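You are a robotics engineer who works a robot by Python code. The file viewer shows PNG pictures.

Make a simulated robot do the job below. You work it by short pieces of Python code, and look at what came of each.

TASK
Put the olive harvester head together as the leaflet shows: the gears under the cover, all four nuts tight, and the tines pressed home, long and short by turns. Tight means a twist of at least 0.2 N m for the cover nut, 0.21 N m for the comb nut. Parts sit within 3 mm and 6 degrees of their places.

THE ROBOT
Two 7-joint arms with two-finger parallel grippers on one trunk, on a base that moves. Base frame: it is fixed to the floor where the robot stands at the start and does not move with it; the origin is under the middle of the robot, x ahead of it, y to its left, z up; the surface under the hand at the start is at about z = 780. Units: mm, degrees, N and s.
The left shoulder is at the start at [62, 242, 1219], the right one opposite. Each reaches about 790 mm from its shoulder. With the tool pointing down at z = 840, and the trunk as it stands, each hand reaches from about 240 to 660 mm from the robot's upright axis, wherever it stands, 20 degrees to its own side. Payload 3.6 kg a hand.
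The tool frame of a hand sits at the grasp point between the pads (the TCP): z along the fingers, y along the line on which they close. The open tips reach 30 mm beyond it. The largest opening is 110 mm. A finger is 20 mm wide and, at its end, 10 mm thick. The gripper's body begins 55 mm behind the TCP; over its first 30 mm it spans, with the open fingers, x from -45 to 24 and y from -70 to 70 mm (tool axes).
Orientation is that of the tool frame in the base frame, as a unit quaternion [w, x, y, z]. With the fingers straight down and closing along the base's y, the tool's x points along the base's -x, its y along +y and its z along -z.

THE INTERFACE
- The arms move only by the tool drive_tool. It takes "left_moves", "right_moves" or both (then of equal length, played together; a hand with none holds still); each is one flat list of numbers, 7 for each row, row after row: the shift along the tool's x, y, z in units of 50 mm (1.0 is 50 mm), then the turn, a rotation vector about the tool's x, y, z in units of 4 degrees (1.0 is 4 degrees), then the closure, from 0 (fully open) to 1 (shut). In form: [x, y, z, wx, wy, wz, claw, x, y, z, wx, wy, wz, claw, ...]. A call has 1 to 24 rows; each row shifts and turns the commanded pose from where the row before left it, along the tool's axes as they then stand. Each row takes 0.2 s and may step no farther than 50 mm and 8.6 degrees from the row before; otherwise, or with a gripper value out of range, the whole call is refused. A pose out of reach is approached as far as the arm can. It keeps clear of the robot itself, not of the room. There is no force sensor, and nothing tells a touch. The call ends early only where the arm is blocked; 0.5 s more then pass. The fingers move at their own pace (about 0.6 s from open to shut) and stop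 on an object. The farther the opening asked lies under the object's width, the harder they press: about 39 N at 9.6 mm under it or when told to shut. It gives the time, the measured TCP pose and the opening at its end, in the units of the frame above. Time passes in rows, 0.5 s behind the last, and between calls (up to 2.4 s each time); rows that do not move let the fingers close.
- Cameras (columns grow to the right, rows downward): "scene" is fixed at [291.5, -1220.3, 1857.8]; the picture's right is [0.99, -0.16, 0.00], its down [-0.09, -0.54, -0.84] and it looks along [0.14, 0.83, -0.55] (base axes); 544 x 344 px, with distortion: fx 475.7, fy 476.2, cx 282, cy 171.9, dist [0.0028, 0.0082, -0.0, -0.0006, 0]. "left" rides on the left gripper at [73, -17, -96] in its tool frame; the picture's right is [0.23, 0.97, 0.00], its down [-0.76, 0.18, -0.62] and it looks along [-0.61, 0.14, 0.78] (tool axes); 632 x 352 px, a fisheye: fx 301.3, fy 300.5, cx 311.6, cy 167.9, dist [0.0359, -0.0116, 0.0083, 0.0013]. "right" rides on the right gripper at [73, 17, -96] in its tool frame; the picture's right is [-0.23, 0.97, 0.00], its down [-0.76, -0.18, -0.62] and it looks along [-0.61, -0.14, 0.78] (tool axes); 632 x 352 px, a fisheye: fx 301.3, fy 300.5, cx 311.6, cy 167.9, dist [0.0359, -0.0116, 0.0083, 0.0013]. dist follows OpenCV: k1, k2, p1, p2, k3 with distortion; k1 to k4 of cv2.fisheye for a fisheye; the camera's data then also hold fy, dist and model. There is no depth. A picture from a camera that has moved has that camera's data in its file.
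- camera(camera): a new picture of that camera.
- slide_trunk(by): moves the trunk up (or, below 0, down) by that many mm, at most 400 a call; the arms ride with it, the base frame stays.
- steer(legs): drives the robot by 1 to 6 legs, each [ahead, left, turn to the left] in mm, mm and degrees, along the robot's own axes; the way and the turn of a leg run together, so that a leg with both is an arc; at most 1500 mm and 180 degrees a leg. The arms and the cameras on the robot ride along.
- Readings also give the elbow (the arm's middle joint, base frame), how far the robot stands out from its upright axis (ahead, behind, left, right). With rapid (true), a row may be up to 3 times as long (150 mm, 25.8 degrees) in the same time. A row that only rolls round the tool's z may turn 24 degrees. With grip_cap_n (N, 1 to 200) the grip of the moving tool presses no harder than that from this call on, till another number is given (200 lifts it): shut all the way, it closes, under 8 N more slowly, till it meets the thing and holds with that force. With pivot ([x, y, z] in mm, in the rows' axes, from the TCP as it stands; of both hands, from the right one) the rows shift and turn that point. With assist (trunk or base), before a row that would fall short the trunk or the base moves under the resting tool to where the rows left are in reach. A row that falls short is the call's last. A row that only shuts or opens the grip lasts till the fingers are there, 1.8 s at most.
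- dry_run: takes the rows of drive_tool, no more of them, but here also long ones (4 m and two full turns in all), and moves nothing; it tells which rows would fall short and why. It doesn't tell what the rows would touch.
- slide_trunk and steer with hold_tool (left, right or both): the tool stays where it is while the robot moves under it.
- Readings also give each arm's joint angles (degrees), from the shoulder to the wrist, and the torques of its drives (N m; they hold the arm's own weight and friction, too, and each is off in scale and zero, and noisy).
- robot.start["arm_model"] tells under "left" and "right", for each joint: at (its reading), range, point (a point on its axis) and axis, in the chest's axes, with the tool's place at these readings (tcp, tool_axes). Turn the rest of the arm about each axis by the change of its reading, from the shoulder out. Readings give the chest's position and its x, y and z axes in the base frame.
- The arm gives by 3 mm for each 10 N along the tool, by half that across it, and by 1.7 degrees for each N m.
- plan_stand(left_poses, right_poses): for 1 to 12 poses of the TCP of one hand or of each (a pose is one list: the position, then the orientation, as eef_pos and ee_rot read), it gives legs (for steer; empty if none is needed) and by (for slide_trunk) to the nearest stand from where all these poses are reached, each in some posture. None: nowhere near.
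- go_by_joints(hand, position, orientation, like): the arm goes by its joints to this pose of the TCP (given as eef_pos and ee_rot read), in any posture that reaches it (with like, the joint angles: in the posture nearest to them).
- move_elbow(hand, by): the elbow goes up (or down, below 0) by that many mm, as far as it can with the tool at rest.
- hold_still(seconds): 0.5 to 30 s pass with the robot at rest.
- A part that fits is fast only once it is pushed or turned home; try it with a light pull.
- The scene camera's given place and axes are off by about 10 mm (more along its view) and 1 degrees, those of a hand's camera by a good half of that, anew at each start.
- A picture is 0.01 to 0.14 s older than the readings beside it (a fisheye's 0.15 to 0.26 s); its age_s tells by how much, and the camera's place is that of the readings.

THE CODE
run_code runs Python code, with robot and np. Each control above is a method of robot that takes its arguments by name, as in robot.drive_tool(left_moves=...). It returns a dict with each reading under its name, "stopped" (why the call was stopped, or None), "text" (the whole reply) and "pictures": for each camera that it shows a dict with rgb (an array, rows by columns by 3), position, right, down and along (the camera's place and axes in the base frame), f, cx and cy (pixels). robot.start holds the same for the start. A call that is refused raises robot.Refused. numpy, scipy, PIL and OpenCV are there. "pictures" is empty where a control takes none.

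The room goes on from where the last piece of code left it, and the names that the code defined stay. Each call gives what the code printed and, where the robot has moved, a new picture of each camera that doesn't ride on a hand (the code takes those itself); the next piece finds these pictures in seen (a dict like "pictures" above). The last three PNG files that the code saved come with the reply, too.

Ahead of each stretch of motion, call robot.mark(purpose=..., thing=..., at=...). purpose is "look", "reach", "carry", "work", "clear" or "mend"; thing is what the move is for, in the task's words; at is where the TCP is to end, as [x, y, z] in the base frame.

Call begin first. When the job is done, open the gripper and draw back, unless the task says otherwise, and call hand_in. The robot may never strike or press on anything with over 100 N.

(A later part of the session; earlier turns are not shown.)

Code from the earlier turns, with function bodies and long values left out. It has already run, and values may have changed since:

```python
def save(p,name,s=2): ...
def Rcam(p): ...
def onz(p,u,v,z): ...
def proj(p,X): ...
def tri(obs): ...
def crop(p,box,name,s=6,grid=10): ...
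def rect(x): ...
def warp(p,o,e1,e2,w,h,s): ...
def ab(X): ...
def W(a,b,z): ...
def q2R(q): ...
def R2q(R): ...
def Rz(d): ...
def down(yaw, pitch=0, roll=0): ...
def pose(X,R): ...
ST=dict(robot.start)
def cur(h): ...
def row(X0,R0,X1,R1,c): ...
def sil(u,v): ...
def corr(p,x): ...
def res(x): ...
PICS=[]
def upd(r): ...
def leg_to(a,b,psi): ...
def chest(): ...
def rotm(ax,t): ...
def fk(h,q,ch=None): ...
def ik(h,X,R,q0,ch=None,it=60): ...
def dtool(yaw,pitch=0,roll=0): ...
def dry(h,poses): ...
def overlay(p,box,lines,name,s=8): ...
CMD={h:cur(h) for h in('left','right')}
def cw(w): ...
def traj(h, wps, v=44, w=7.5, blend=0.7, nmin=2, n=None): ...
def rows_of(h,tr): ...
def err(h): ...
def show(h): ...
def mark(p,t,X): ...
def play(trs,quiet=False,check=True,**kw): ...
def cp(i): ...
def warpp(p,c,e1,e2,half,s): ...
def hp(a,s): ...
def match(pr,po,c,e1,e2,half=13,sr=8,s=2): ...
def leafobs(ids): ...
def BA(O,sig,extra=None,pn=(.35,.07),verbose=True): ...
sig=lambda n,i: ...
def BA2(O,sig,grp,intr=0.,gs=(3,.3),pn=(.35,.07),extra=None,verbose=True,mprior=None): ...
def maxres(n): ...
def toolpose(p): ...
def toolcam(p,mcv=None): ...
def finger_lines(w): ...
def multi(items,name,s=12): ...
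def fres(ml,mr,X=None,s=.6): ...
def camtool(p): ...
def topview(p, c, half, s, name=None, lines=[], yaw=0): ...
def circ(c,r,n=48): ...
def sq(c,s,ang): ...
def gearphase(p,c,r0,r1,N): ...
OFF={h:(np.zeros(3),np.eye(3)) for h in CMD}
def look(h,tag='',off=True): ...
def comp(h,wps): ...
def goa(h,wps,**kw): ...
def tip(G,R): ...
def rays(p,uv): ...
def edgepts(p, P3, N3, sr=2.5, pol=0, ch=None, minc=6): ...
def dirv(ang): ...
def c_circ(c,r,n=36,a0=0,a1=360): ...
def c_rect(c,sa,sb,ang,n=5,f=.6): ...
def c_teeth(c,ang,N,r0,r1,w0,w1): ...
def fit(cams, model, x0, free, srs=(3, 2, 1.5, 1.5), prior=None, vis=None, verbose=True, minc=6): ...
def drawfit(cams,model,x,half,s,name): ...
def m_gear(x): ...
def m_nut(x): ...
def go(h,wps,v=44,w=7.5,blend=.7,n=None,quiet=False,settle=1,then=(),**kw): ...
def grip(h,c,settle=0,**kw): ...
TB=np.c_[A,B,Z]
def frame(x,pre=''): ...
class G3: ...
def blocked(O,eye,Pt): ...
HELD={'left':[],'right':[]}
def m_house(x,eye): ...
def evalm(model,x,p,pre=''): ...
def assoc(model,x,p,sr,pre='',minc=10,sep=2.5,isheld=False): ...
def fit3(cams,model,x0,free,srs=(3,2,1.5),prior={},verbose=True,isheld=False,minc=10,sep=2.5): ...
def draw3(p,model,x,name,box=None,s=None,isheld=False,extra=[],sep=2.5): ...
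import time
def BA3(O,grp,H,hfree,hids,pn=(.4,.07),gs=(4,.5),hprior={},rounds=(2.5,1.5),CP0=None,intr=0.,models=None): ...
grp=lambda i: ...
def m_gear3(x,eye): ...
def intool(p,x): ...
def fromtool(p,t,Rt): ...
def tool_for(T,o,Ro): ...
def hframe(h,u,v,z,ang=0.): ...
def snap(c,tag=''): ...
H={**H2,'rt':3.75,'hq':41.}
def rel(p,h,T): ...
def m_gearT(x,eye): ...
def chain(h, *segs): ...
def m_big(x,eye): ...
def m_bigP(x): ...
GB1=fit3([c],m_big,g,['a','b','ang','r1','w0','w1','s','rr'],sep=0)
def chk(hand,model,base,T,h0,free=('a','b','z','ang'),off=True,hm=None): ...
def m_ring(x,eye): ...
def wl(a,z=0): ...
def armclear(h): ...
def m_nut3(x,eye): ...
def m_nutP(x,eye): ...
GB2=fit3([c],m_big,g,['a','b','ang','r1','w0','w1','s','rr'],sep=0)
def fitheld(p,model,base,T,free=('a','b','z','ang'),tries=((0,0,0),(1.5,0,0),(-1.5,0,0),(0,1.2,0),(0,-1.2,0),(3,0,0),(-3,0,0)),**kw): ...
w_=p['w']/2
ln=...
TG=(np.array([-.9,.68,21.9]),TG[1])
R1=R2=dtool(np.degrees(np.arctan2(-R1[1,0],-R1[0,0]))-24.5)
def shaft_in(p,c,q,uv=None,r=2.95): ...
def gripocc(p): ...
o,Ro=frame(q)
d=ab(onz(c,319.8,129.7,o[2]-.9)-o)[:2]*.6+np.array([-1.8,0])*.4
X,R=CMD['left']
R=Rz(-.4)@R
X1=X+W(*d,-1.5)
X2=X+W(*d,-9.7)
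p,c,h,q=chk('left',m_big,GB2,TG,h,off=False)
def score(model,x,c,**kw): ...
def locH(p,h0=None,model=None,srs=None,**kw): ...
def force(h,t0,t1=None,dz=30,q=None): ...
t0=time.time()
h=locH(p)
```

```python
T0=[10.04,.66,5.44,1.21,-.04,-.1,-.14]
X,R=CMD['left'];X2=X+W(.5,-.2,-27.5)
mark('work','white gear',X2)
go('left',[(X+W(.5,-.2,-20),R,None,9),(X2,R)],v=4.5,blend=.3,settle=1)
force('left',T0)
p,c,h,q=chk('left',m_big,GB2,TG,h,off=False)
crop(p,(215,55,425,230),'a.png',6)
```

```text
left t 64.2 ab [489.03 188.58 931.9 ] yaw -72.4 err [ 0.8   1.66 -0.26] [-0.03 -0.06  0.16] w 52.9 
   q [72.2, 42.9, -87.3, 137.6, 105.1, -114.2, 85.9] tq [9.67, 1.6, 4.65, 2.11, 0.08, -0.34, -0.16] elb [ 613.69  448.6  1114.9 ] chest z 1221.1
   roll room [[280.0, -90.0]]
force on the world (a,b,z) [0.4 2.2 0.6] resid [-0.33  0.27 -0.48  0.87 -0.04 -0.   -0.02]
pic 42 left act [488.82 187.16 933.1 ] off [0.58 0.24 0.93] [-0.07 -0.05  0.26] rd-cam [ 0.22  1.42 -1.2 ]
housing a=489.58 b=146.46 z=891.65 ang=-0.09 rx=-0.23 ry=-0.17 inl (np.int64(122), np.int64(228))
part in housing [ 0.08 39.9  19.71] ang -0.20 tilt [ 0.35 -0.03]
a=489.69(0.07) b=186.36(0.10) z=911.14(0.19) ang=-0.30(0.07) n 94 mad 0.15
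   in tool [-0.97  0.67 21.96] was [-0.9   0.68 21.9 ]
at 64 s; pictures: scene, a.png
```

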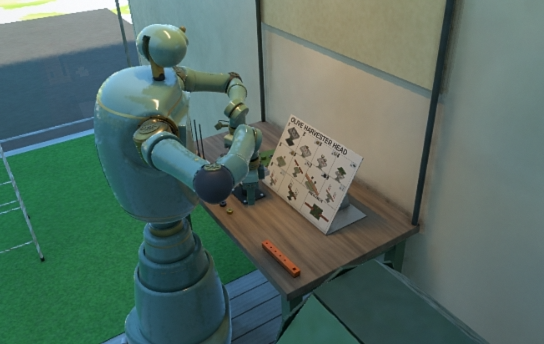

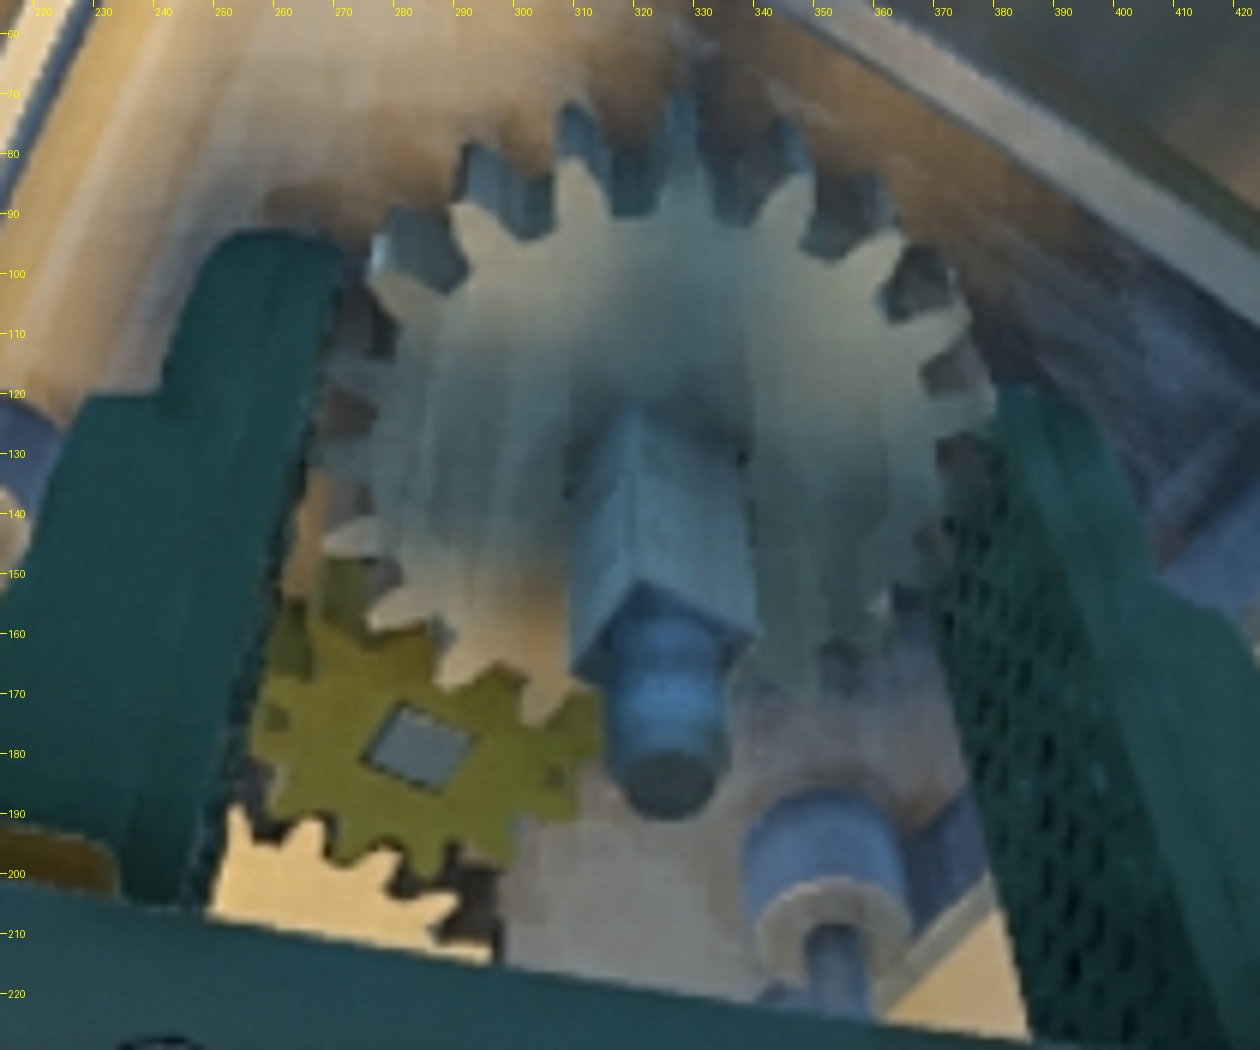

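```python
X,R=CMD['left'];X2=X+W(0,0,-8.8)
mark('work','white gear',X2)
go('left',[(X2,R)],v=4.5,settle=0);force('left',T0)
HELD['left']=[]
X3=X2+W(6,10,72)
mark('clear','white gear',X3)
play({'left':chain('left',('m',[(X2+[0,0,1],R,cw(62))],dict(n=1)),('s',1),('m',[(X2+[0,0,50],R),(X3,R)],dict(v=32)),('s',2))})
p=look('left');c=cp(p)
g=G3(None);g.cyl((0,0),17.5,0,12,1);g.cyl((0,-40),27.5,0,12,1);g.cyl((0,40),27.5,0,12,1);H['occ']=list(g.O)
H.update(a=489.3,b=146.7,z=891.2)
h=locH(p);o,Ro=hframe(h,0,40,12);o=ab(o)
q=fit3([c],m_big,{**GB1,'a':o[0],'b':o[1],'z':o[2],'ang':0,'rx':h['rx'],'ry':h['ry']},['a','b','z','ang'],sep=0)
print('gear in housing',frame(h)[1].T@(frame(q)[0]-frame(h)[0]))
draw3(c,m_house,h,'a.png',sep=2)
def m_cov(x,eye):
    g=G3(eye);U,V=x['U'],x['V']  # local z=0: top face; v along the shafts
    g.rect([0,0,0],U,V,20,26,.92);g.rect([0,0,-x['th']],U,V,20,26,.92);g.box((0,0),U,V,-x['th'],0)
    for s in(1,-1):
        c=(0,s*x['ds']);g.ring([*c,x['hb']],x['rb'],24);g.ring([*c,x['hb']],x['ri'],20);g.ring([*c,0],x['rb'],24);g.cyl(c,x['rb'],0,x['hb'])
        g.ring([s*x['db'],0,0],x['rh'],14)
    g.ring([0,0,x['hk']],x['rk'],24);g.ring([0,0,0],x['rk'],24);g.cyl((0,0),x['rk'],0,x['hk'])
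    for o in x.get('occ',[]): g.O.append(o)
    return g
CV0=dict(a=681.2,b=334.4,z=781.,ang=80.2,U=59.5,V=79.6,th=4.,ds=40.,hb=3.,rb=12.,ri=7.,db=47.1,rh=3.2,hk=15.,rk=12.)
CV=fit3([cp(35)],m_cov,CV0,['a','b','ang'],sep=1.5,srs=(4,3,2));draw3(cp(35),m_cov,CV,'b.png',sep=1.5)
```

```text
left t 65.0 ab [488.74 186.73 925.8 ] yaw -72.3 err [ 0.51 -0.19  2.44] [-0.12 -0.3   0.27] w 52.9 
   q [70.9, 42.9, -87.6, 137.0, 103.2, -113.8, 85.2] tq [8.49, 1.58, 2.78, 1.57, 0.13, -0.5, -0.16] elb [ 612.65  451.38 1110.3 ] chest z 1221.2
   roll room [[270.0, -90.0]]
force on the world (a,b,z) [ 0.8  3.3 -4.8] resid [-0.16 -0.37 -0.92  1.05 -0.05 -0.02 -0.02]
left t 66.7 ab [494.92 196.67 995.6 ] yaw -72.3 err [ 0.68 -0.25  0.24] [-0.04 -0.22  0.27] w 61.8 
   q [84.3, 45.3, -85.2, 141.5, 119.5, -115.4, 88.6] tq [10.2, -0.31, 4.84, 0.33, 0.07, -0.15, -0.11] elb [ 625.42  453.36 1168.8 ] chest z 1221.1
   roll room [[290.0, -90.0]]
pic 43 left act [494.34 197.09 995.07] off [ 0.1   0.17 -0.3 ] [-0.06 -0.19  0.27] rd-cam [ 0.58 -0.42  0.53]
housing a=488.69 b=146.35 z=890.48 ang=-0.28 rx=-0.00 ry=0.02 inl (np.int64(189), np.int64(400))
a=489.30(0.08) b=186.29(0.13) z=902.08(0.36) ang=-0.27(0.07) n 129 mad 0.11
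gear in housing [ 0.41 39.95 11.59]
a=681.96(0.13) b=330.82(0.11) ang=80.18(0.16) n 135 mad 0.29
at 67 s; pictures: scene, a.png, b.png
```

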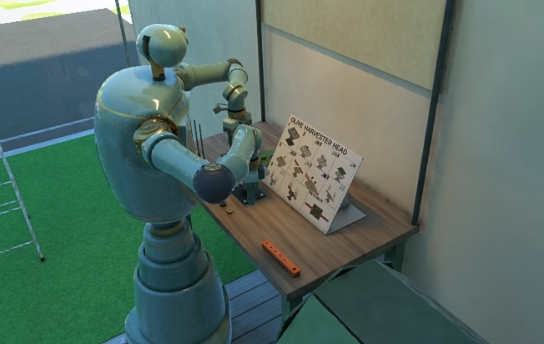

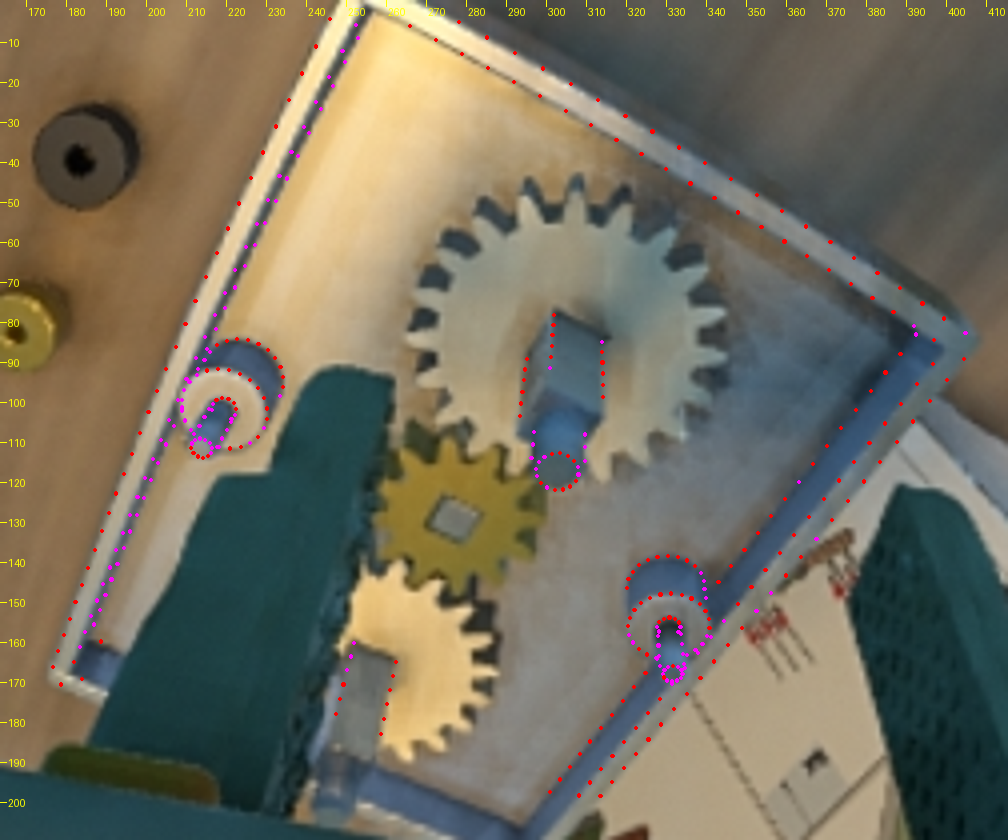

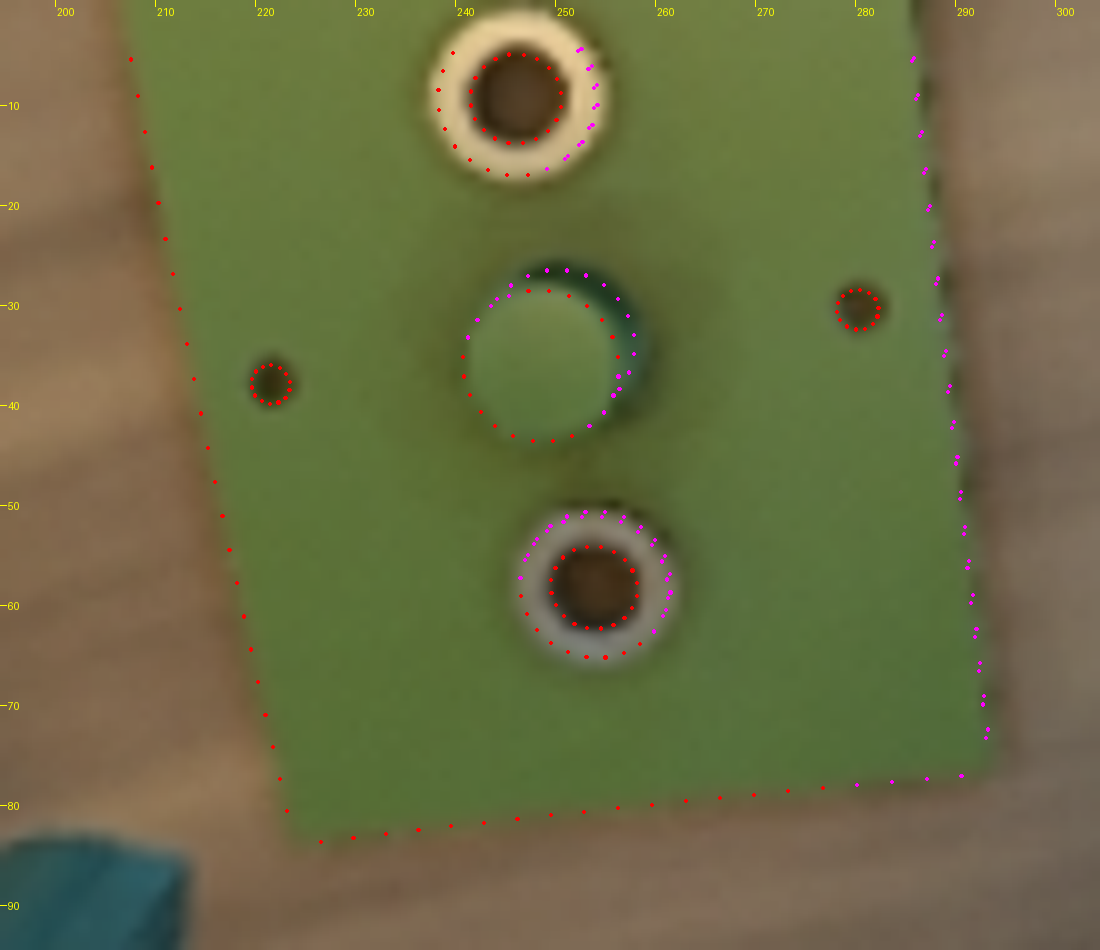

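```python
X1=W(681,332,852)
mark('reach','cover',X1)
goa('left',[(W(585,275,990),dtool(-45)),(W(665,328,900),dtool(-15),cw(44)),(X1,dtool(-9.8),cw(40),30)],v=44,settle=2)
p=look('left');c=cp(p)
CV=fit3([c],m_cov,{**CV0,**{k:CV[k] for k in('a','b','ang')},'rb':12.7,'ri':7.3},['a','b','ang'],sep=1.5,srs=(6,4,3,2))
CV=fit3([c],m_cov,CV,['a','b','ang','U','V','hb','rb','ri','db','rh','hk','rk','z'],sep=1.5,srs=(3,2,1.5),prior={'U':.3,'V':.3,'db':.1,'hb':2})
draw3(c,m_cov,CV,'a.png',sep=1.5);save(p,'l.png')
```

```text
left t 69.8 ab [682.53 331.51 850.6 ] yaw -9.9 err [ 1.63 -0.32 -1.7 ] [-0.07  0.18  0.16] w 40.2 
   q [63.4, 67.5, -82.3, 107.2, 95.6, -85.4, 83.8] tq [9.77, 4.8, 6.33, 1.57, 0.01, -0.13, -0.14] elb [ 560.01  573.4  1139.2 ] chest z 1220.7
   roll room [[250.0, -80.0]]
pic 44 left act [681.47 329.94 851.8 ] off [ 0.57 -1.89 -0.5 ] [-0.08  0.2   0.33] rd-cam [ 1.06  1.57 -1.2 ]
a=681.74(0.07) b=332.14(0.07) ang=79.53(0.08) n 127 mad 0.75
a=679.96(0.07) b=331.97(0.03) ang=80.28(0.04) U=59.93(0.08) V=79.90(0.17) hb=4.42(0.15) rb=12.98(0.04) ri=7.82(0.04) db=47.07(0.07) rh=3.78(0.04) hk=15.88(0.26) rk=12.69(0.06) z=782.80(0.18) n 185 mad 0.09
at 70 s; pictures: scene, a.png, l.png
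```

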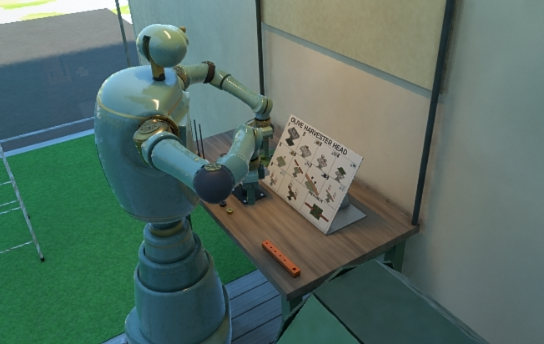

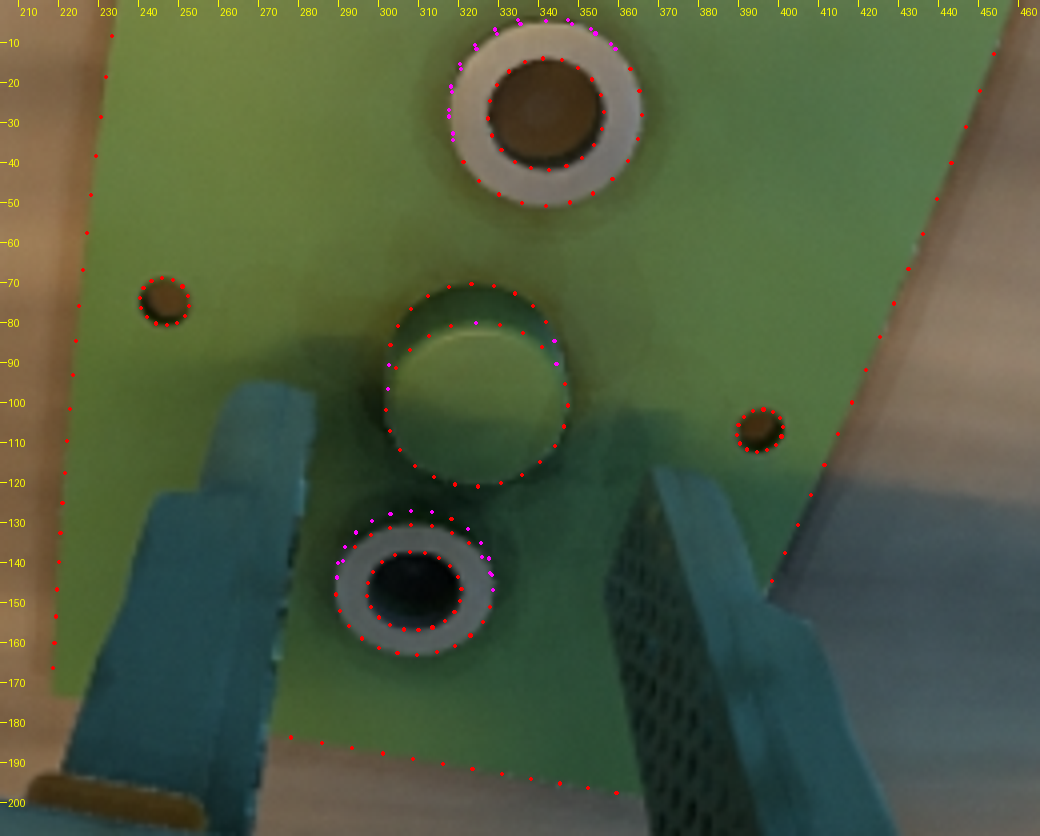

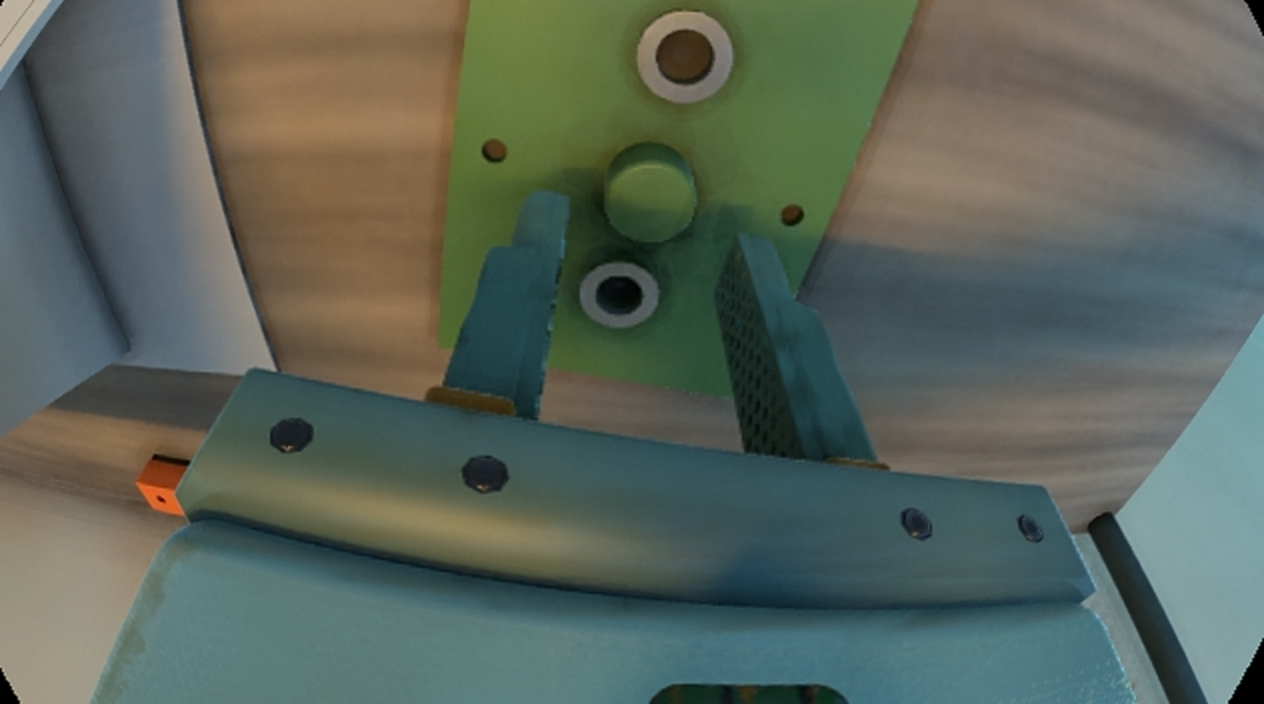

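```python
Rg=dtool(CV['ang']-90);Gc=W(CV['a'],CV['b'],CV['z']);X1=Gc-Rg@np.array([0,.6,32.8])
mark('reach','cover',X1)
play({'left':chain('left',('m',comp('left',[(X1+W(0,0,18),Rg),(X1,Rg,cw(34))]),dict(v=15,blend=.4)),('s',1),('g',1.))})
p=look('left',off=False);c=cp(p)
q,TC=fitheld(p,m_cov,CV,(np.array([0,.6,32.8]),Rg.T@TB@Rz(CV['ang'])),free=('a','b','z','ang','rx','ry'))
draw3(c,m_cov,q,'a.png',sep=0,isheld=True)
```

```text
left t 71.6 ab [678.6  336.16 816.5 ] yaw -9.8 err [-0.68  2.88  0.4 ] [ 0.21 -0.01  0.26] w 24.7 
   q [59.4, 65.7, -83.2, 104.2, 90.0, -80.2, 82.2] tq [9.44, 5.65, 6.23, 1.64, 0.06, -0.14, -0.14] elb [ 558.78  571.43 1128.  ] chest z 1220.7
   roll room [[250.0, -90.0]]
pic 45 left act [679.89 334.57 815.95] off [ 0.61  1.29 -0.15] [ 0.11 -0.06  0.12] rd-cam [-1.29  1.59  0.55]
held: inliers 141 of 169 in tool [-1.81  0.35 33.78] turn vs before [ 0.42  0.05 -0.04]
at 72 s; pictures: scene, a.png
```

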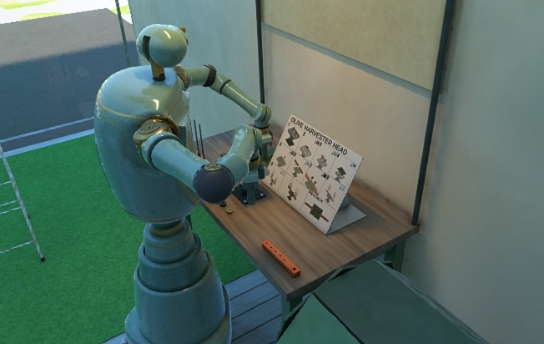

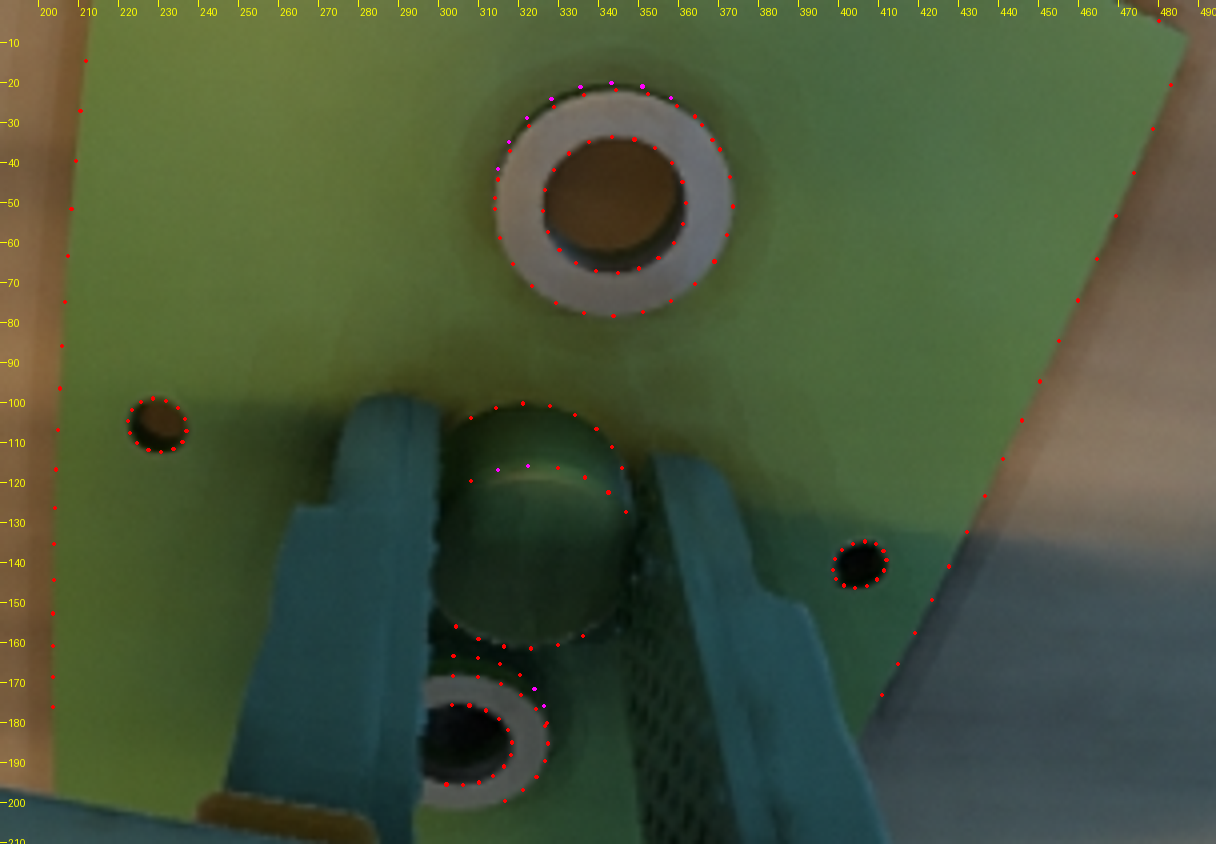

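```python
g=G3(None);g.box(TC[0][:2],80,60,TC[0][2]-5,TC[0][2]+4,1.5);HELD['left']=g.O
H.update(a=489.2,b=146.6,z=891.0,ang=-.25)
X1,R1=tool_for(TC,*hframe(H,0,0,57+4+7,0))
OFF['left']=(W(0,.3,.3),np.eye(3))
mark('carry','cover',X1)
X,R=CMD['left']
goa('left',[(X+W(-8,0,55),R),(W(612,312,1000),dtool(-48)),(X1+W(12,18,12),R1),(X1,R1,None,16)],v=44,w=7.5,settle=2,blend=.6)
T0=list(ST['left_joint torques'])
p=look('left');c=cp(p)
q,TC=fitheld(p,m_cov,CV,TC,free=('a','b','z','ang','rx','ry'));rel(p,H,TC)
save(p,'l.png')
```

```text
left t 75.2 ab [488.44 147.97 993.3 ] yaw -90.1 err [-0.17 -0.18  0.82] [0.01 0.26 0.19] w 24.7 
   q [83.6, 34.3, -84.6, 134.2, 120.6, -118.6, 75.8] tq [11.58, -1.1, 6.2, 0.73, 0.02, -0.14, -0.21] elb [ 631.89  397.88 1157.9 ] chest z 1220.7
   roll room [[270.0, -110.0]]
pic 46 left act [486.84 148.19 994.23] off [-1.78  0.04  1.76] [-0.    0.17  0.18] rd-cam [ 1.61 -0.22 -0.93]
held: inliers 125 of 169 in tool [-1.8   0.33 33.81] turn vs before [ 0.09  0.05 -0.  ]
part in housing [-1.89 -0.25 69.43] ang 0.19 tilt [ 0.26 -0.04]
at 75 s; pictures: scene, l.png
```

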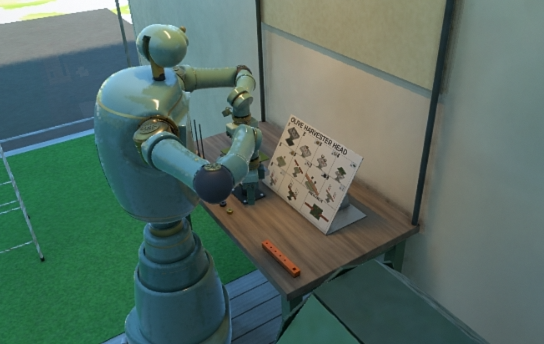

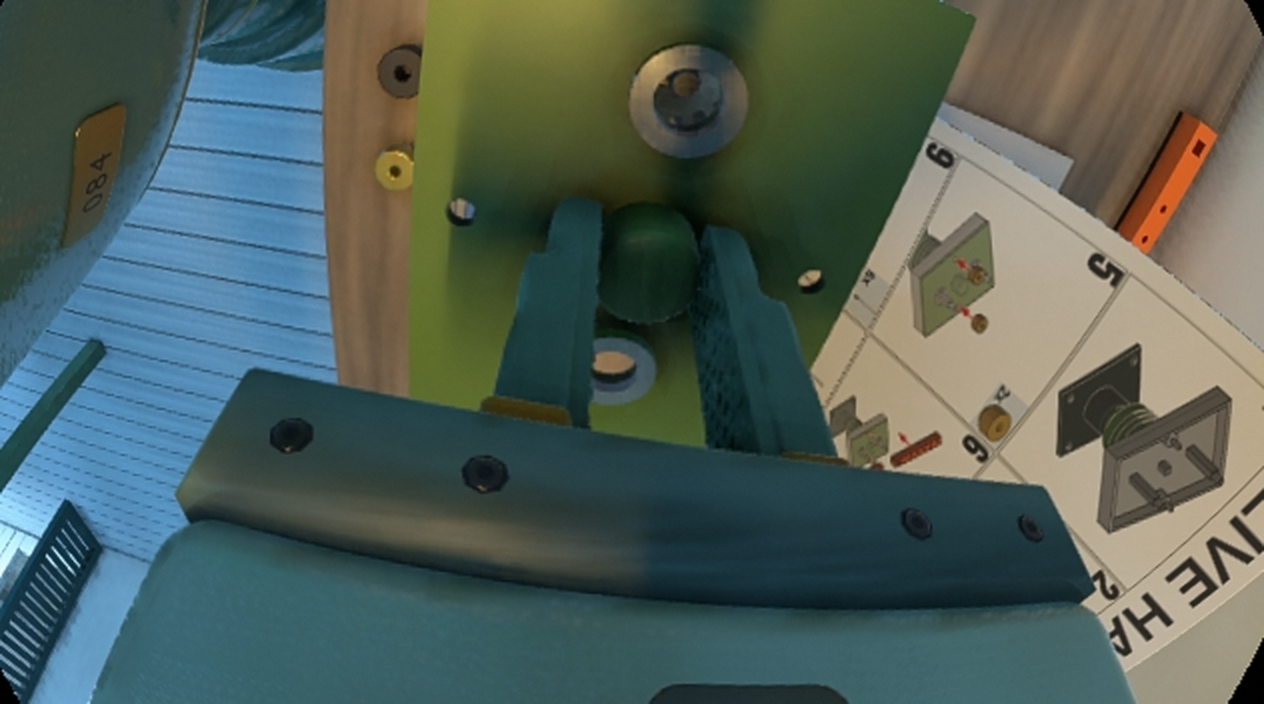

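```python
o,Ro=frame(q)
for dz in(11,12,13):
    s0=ab(onz(c,342.6,42,o[2]-dz));rg=fit3([c],m_ring,dict(a=s0[0],b=s0[1],z=s0[2],r=2.95),['a','b','r'],sep=0,isheld=True,verbose=False,srs=(2,1.5))
    print(dz,Ro.T@(W(rg['a'],rg['b'],rg['z'])-o),rg['r'])
draw3(c,m_ring,rg,'a.png',box=(305,15,385,85),isheld=True,sep=0)
```

```text
11 [  0.77  40.4  -11.03] 3.157767950610083
12 [  0.91  40.16 -12.03] 3.154913804687513
13 [  1.08  39.93 -13.03] 3.176786361362083
at 75 s; pictures: a.png
```

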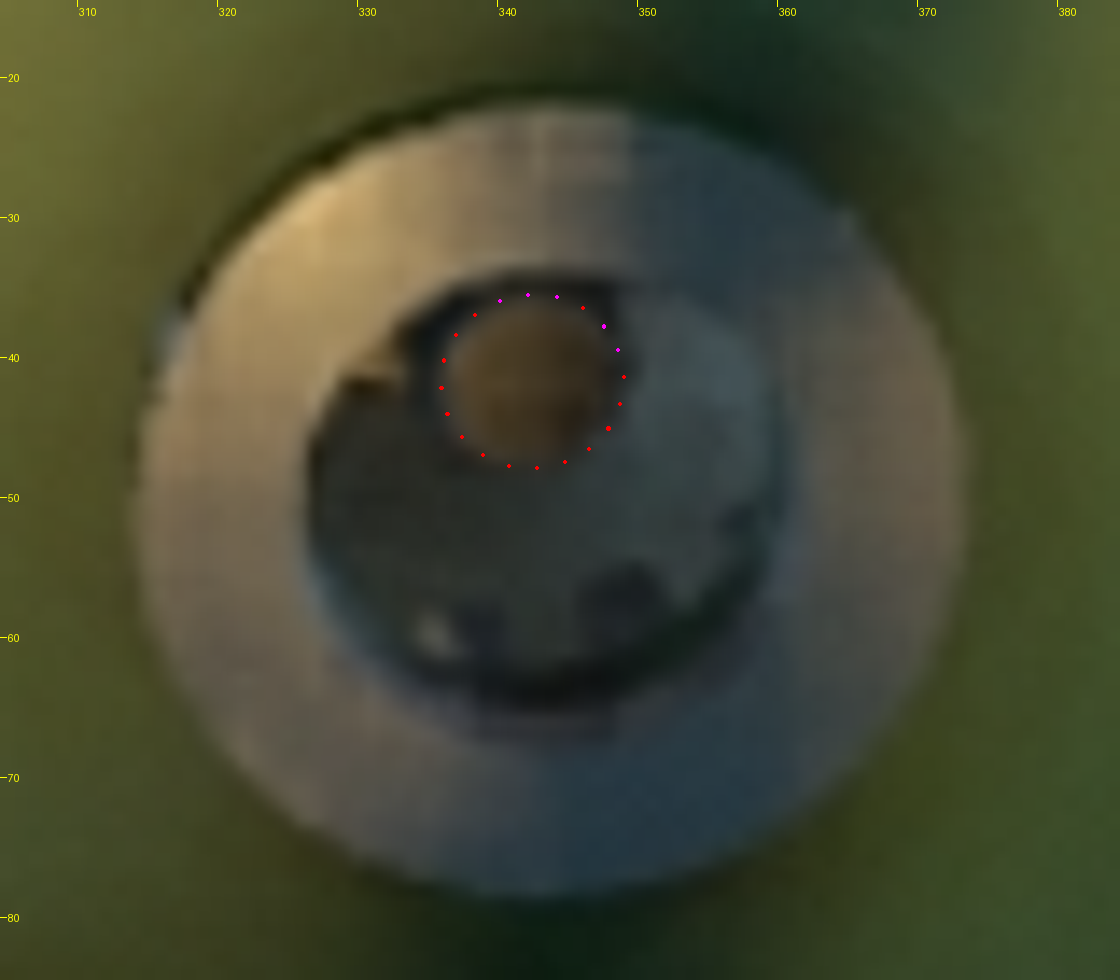

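```python
X,R=CMD['left'];X2=X+W(.3,.15,-20)
mark('work','cover',X2)
go('left',[(X2,R)],v=8,settle=1);force('left',T0)
p=look('left');c=cp(p)
q,TC=fitheld(p,m_cov,CV,TC,free=('a','b','z','ang','rx','ry'));rel(p,H,TC);o,Ro=frame(q)
ln=[(circ(o+Ro@np.array([0,s*40,8.]),2.95),'red') for s in(1,-1)]
overlay(c,(305,15,385,85),ln,'a.png',10);overlay(c,(280,155,345,215),ln,'b.png',12)
```

```text
left t 76.5 ab [488.71 148.07 973.  ] yaw -90.1 err [-0.21 -0.23  0.52] [0.17 0.23 0.19] w 24.7 
   q [80.2, 34.6, -85.5, 133.5, 116.2, -118.0, 74.2] tq [11.78, 0.12, 6.1, 1.36, 0.0, -0.15, -0.1] elb [ 630.58  399.58 1144.6 ] chest z 1220.7
   roll room [[270.0, -100.0]]
force on the world (a,b,z) [0.1 0.3 0.6] resid [ 0.05  1.14 -0.2   0.59 -0.03  0.03  0.11]
pic 47 left act [487.   147.92 974.16] off [-1.91 -0.38  1.68] [0.04 0.24 0.18] rd-cam [ 1.7   0.15 -1.16]
held: inliers 122 of 169 in tool [-1.86  0.36 33.87] turn vs before [-0.01 -0.03 -0.03]
part in housing [-1.73 -0.55 49.29] ang 0.22 tilt [ 0.31 -0.06]
at 76 s; pictures: scene, a.png, b.png
```

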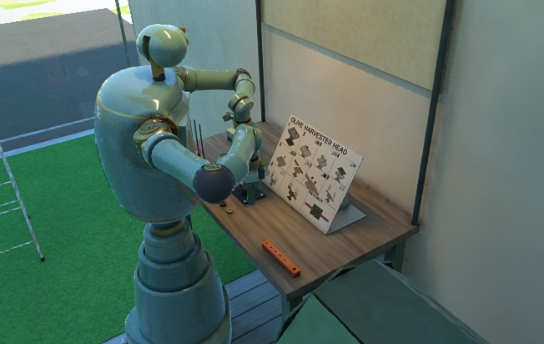

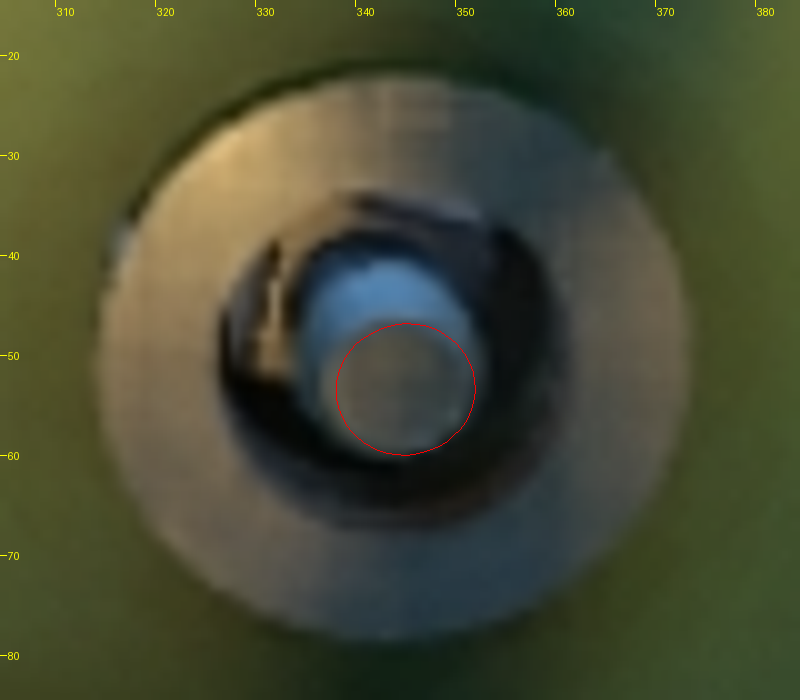

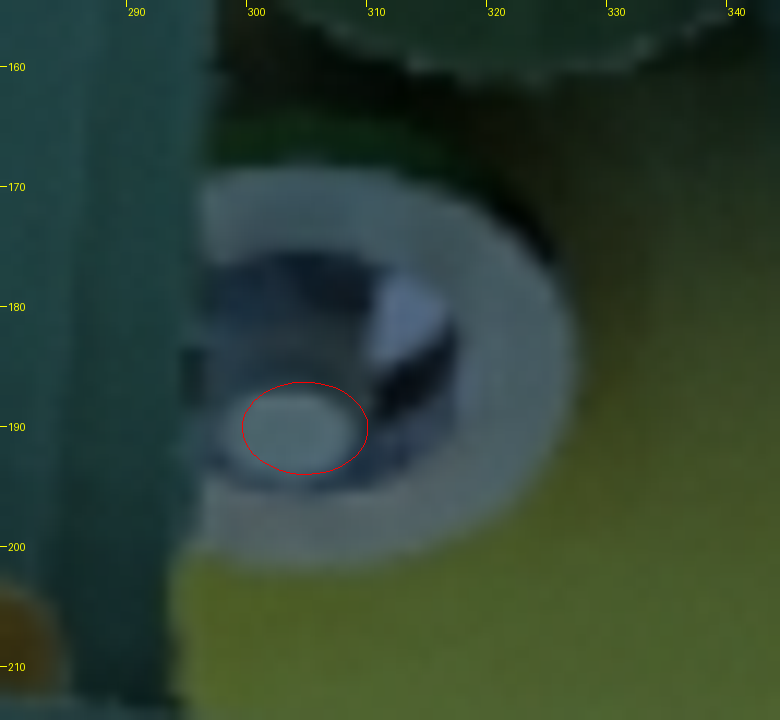

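```python
T0=list(ST['left_joint torques'])
X,R=CMD['left'];X1=X+W(-.7,0,-9.5)
mark('work','cover',X+W(-.7,0,-32.5))
go('left',[(X1,R)],v=4,settle=0);F=force('left',T0)
assert F[2]>-6
X2=X+W(-.7,0,-23)
go('left',[(X2,R)],v=6,settle=1);F=force('left',T0)
p=look('left',off=False);c=cp(p)
q,TC=fitheld(p,m_cov,CV,TC,free=('a','b','z','ang','rx','ry'));rel(p,H,TC);o,Ro=frame(q)
overlay(c,(200,10,440,220),[(circ(o+Ro@np.array([s*47.1,0,2.]),1.85),'red') for s in(1,-1)],'a.png',5)
```

```text
left t 77.5 ab [487.07 147.61 963.8 ] yaw -90.1 err [-1.15 -0.69  0.82] [0.07 0.17 0.19] w 24.7 
   q [77.4, 34.4, -85.0, 133.1, 114.2, -119.0, 74.3] tq [10.89, -0.88, 5.92, 1.5, -0.06, -0.13, -0.13] elb [ 625.48  401.9  1131.8 ] chest z 1221.1
   roll room [[270.0, -100.0]]
force on the world (a,b,z) [-0.1 -0.7 -1.7] resid [-0.53 -0.89  0.1   0.29 -0.   -0.04 -0.03]
left t 79.0 ab [486.37 149.46 949.7 ] yaw -90.1 err [-1.84  1.17  0.22] [0.07 0.17 0.19] w 24.7 
   q [75.1, 34.7, -85.7, 132.7, 111.0, -118.4, 73.1] tq [11.08, -0.92, 6.03, 1.78, 0.15, -0.04, -0.15] elb [ 619.63  404.24 1117.9 ] chest z 1221.1
   roll room [[270.0, -100.0]]
force on the world (a,b,z) [-0.8  0.  -0.1] resid [-0.46 -0.84  0.06  0.22 -0.   -0.03 -0.05]
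pic 48 left act [486.62 149.26 949.61] off [-1.6   0.97  0.14] [0.09 0.18 0.11] rd-cam [-0.24  0.2   0.09]
held: inliers 101 of 169 in tool [-1.84  0.35 33.77] turn vs before [ 0.06 -0.12  0.02]
part in housing [-2.1   0.84 24.84] ang 0.13 tilt [0.31 0.  ]
at 79 s; pictures: scene, a.png
```

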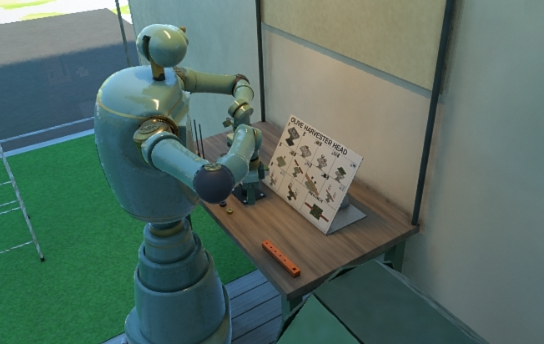

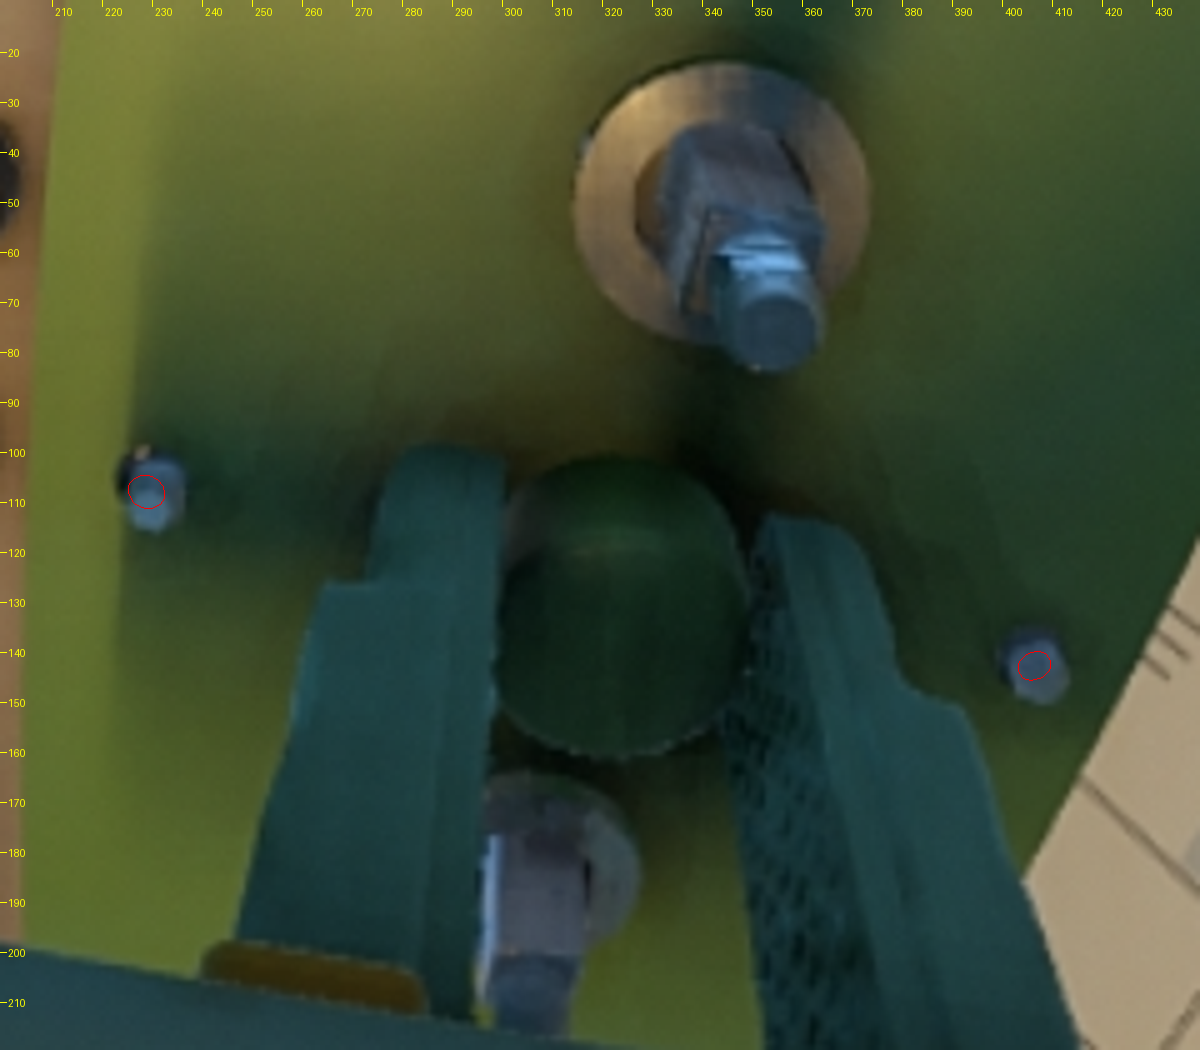

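```python
X,R=CMD['left'];X2=X+W(.5,0,-8.6)
mark('work','cover',X2)
go('left',[(X2,R)],v=4.5,settle=0);force('left',T0)
HELD['left']=[]
X3=X2+W(8,14,58)
mark('clear','cover',X3)
play({'left':chain('left',('m',[(X2+[0,0,1],R,cw(38))],dict(n=1)),('s',1),('m',[(X2+[0,0,40],R),(X3,R)],dict(v=30)),('s',2))})
p=look('left');c=cp(p)
def m_top(x,eye):
    # housing frame (z=0 floor) with the cover on; cu,cv,ca: the cover's own small offset
    zc=x['zc'];Rc=Rz(x['ca']);oc=np.array([x['cu'],x['cv'],zc]);g0=m_cov({**CV,'occ':[]},Rc.T@(eye-oc));g=G3(eye)
    g.E=[(P_@Rc.T+oc,T_@Rc.T) for P_,T_ in g0.E]
    g.box(oc[:2],CV['U'],CV['V'],-8,zc);g.cyl(oc[:2],CV['rk'],zc,zc+CV['hk'])
    for s in(1,-1):
        c_=(0,s*x['ds']);g.cyl(c_,CV['rb'],zc,zc+CV['hb']-.3)
        g.post(c_,x['ss']/2,x['ss']/2,zc+CV['hb'],x['hq'],4,5,top=True,bot=False);g.ring([*c_,x['ht']],x['rt2'],16);g.sil(c_,x['rt'],x['hq']+3,x['ht']-2,3);g.cyl(c_,x['rt2'],x['hq'],x['ht'])
        c_=(s*x['db'],0);g.sil(c_,x['rs'],zc+2,x['hs']-1,4);g.ring([*c_,x['hs']],x['rs2'],12);g.cyl(c_,x['rs2'],zc,x['hs'])
    for o in x.get('occ',[]): g.O.append(o)
    return g
H.update(occ=[],zc=17.5,cu=0.,cv=0.,ca=0.,rs=2.4)
h=locH(p,model=m_top)
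h=fit3([c],m_top,h,['a','b','z','cu','cv','ca','ang','hq','ht','hs','rt','rs'],sep=1.5,srs=(2,1.5))
draw3(c,m_top,h,'a.png',sep=1.5)
```

```text
left t 79.8 ab [487.63 149.33 943.7 ] yaw -90.1 err [-1.08  1.03  2.82] [0.07 0.17 0.19] w 24.7 
   q [74.2, 34.7, -85.8, 132.2, 109.9, -118.0, 72.4] tq [9.1, -0.55, 3.33, 0.94, 0.19, 0.0, -0.02] elb [ 619.1   405.25 1117.4 ] chest z 1221.3
   roll room [[260.0, -100.0]]
force on the world (a,b,z) [-1.   0.1 -9.4] resid [-0.03 -0.91 -0.31  0.26 -0.   -0.03  0.08]
left t 81.5 ab [496.99 162.87 999.3 ] yaw -90.1 err [0.27 0.57 0.42] [0.01 0.26 0.19] w 37.5 
   q [84.2, 38.2, -83.9, 135.9, 121.5, -118.2, 73.5] tq [10.46, -0.66, 5.48, 0.18, -0.01, -0.17, -0.12] elb [ 630.07  416.3  1162.7 ] chest z 1221.1
   roll room [[270.0, -110.0]]
pic 49 left act [496.12 161.75 999.01] off [-0.59 -0.55  0.13] [0.02 0.16 0.12] rd-cam [0.87 1.12 0.29]
housing a=488.82 b=145.27 z=892.73 ang=-0.08 rx=0.00 ry=-0.03 inl (np.int64(113), np.int64(294))
a=488.43(0.09) b=144.88(0.14) z=892.83(0.13) cu=0.42(0.10) cv=0.45(0.16) ca=0.39(0.15) ang=-0.47(0.14) hq=40.38(0.34) ht=54.78(0.39) hs=26.31(0.39) rt=4.07(0.00) rs=2.40(0.00) n 147 mad 0.12
at 82 s; pictures: scene, a.png
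```

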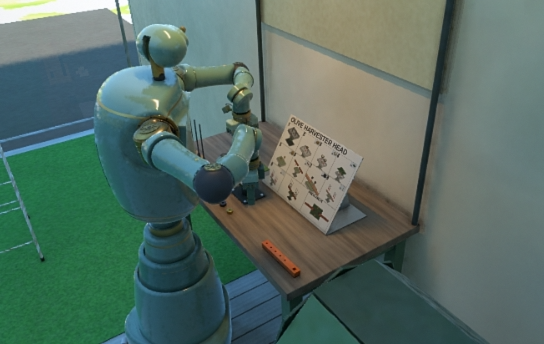

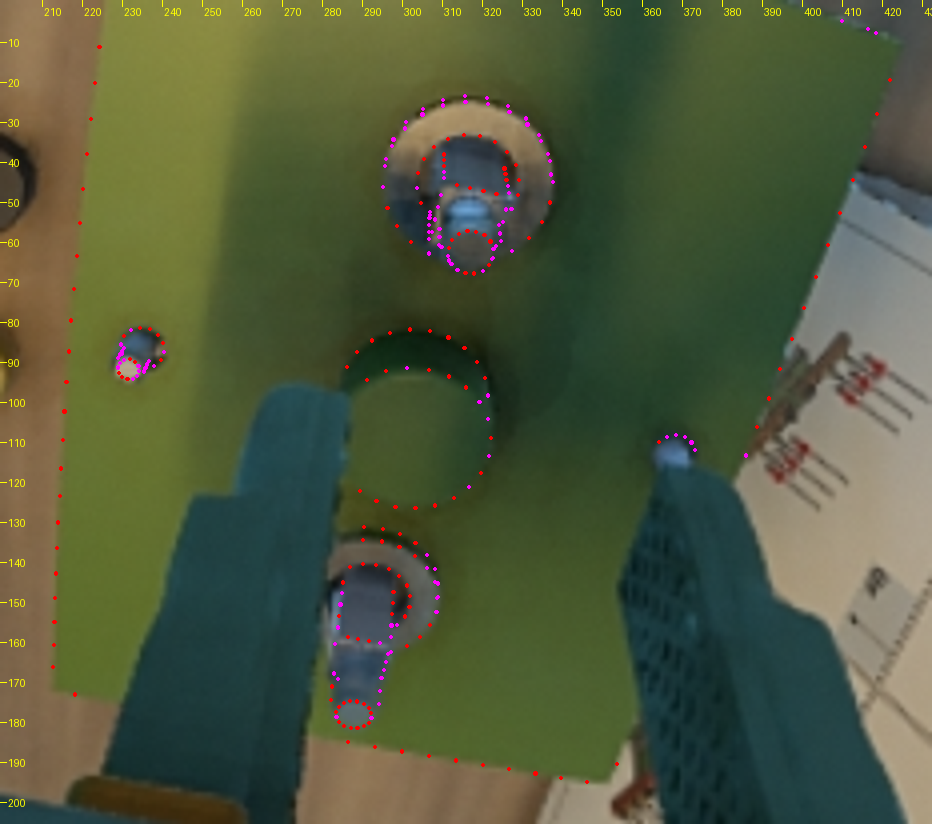

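```python
H.update(zc=19.5,hq=42.4,ht=56.8,hs=28.3,rt=3.9);CV['th']=6.
def m_bar(x,eye):
    # origin: centre of the square hole on the top face; bar runs along local +x
    g=G3(eye);e,L,w,t=x['e'],x['L'],x['w']/2,x['th'];c=((L-e)/2,0);u=(L+e)/2
    g.rect([*c,0],u,w,30,4,.95);g.rect([*c,-t],u,w,30,4,.95);g.box(c,u,w,-t,0)
    for i in(L,-e):
        for j in(w,-w): g.seg([i,j,0],[i,j,-t],3,.6)
    g.rect([0,0,0],x['s']/2,x['s']/2,4,f=.6)
    for k in range(5): g.ring([x['d0']+k*x['dp'],0,0],x['rh'],12)
    for o in x.get('occ',[]): g.O.append(o)
    return g
c=cp(36);print([ab(onz(c,*uv,796.5)) for uv in[(243.5,155.5),(269.8,132.5),(285,119.8),(301,106.6),(318.5,92.5),(336.8,78)]])
BR0=dict(a=386,b=-326,z=796.5,ang=92.,e=12.5,L=167.,w=24.,th=20.,s=10.5,d0=50.,dp=26.,rh=3.)
p0=ab(onz(c,243.5,155.5,796.5));p5=ab(onz(c,336.8,78,796.5));BR0.update(a=p0[0],b=p0[1],ang=np.degrees(np.arctan2(*(p5-p0)[1::-1])))
BR=fit3([c],m_bar,BR0,['a','b','ang','e','L','w','th','s','d0','dp','rh'],srs=(3,2,1.5,1.5),sep=1.5);draw3(c,m_bar,BR,'a.png',sep=1.5)
for i,uv in((35,[(232.3,144.2),(208,149.3)]),(46,[(599.5,73.5),(581.5,104),(572,119.5)]),(1,[(335.5,193.5),(311.5,197),(299,198.3)])):
    print(i,[ab(onz(cp(i),*u,796.5)).round(1).tolist() for u in uv])
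print(ab(onz(cp(44),80.5,249.5,796.5)))
```

```text
[array([ 383.63, -329.18,  796.5 ]), array([ 381.87, -278.53,  796.5 ]), array([ 381.28, -252.49,  796.5 ]), array([ 380.67, -226.75,  796.5 ]), array([ 380.15, -200.26,  796.5 ]), array([ 379.63, -173.9 ,  796.5 ])]
a=382.80(0.11) b=-329.20(0.21) ang=91.46(0.06) e=16.16(0.42) L=168.07(126289.12) w=24.39(0.47) th=0.76(1.06) s=10.32(0.24) d0=50.26(0.25) dp=26.20(0.05) rh=2.76(0.06) n 97 mad 0.06
35 [[860.7, 232.8, 796.5], [858.9, 181.7, 796.5]]
46 [[863.2, 236.1, 796.5], [861.4, 184.9, 796.5], [861.0, 158.0, 796.5]]
1 [[859.3, 233.9, 796.5], [859.1, 183.4, 796.5], [857.7, 157.0, 796.5]]
[859.95  75.51 796.5 ]
at 82 s; pictures: a.png
```

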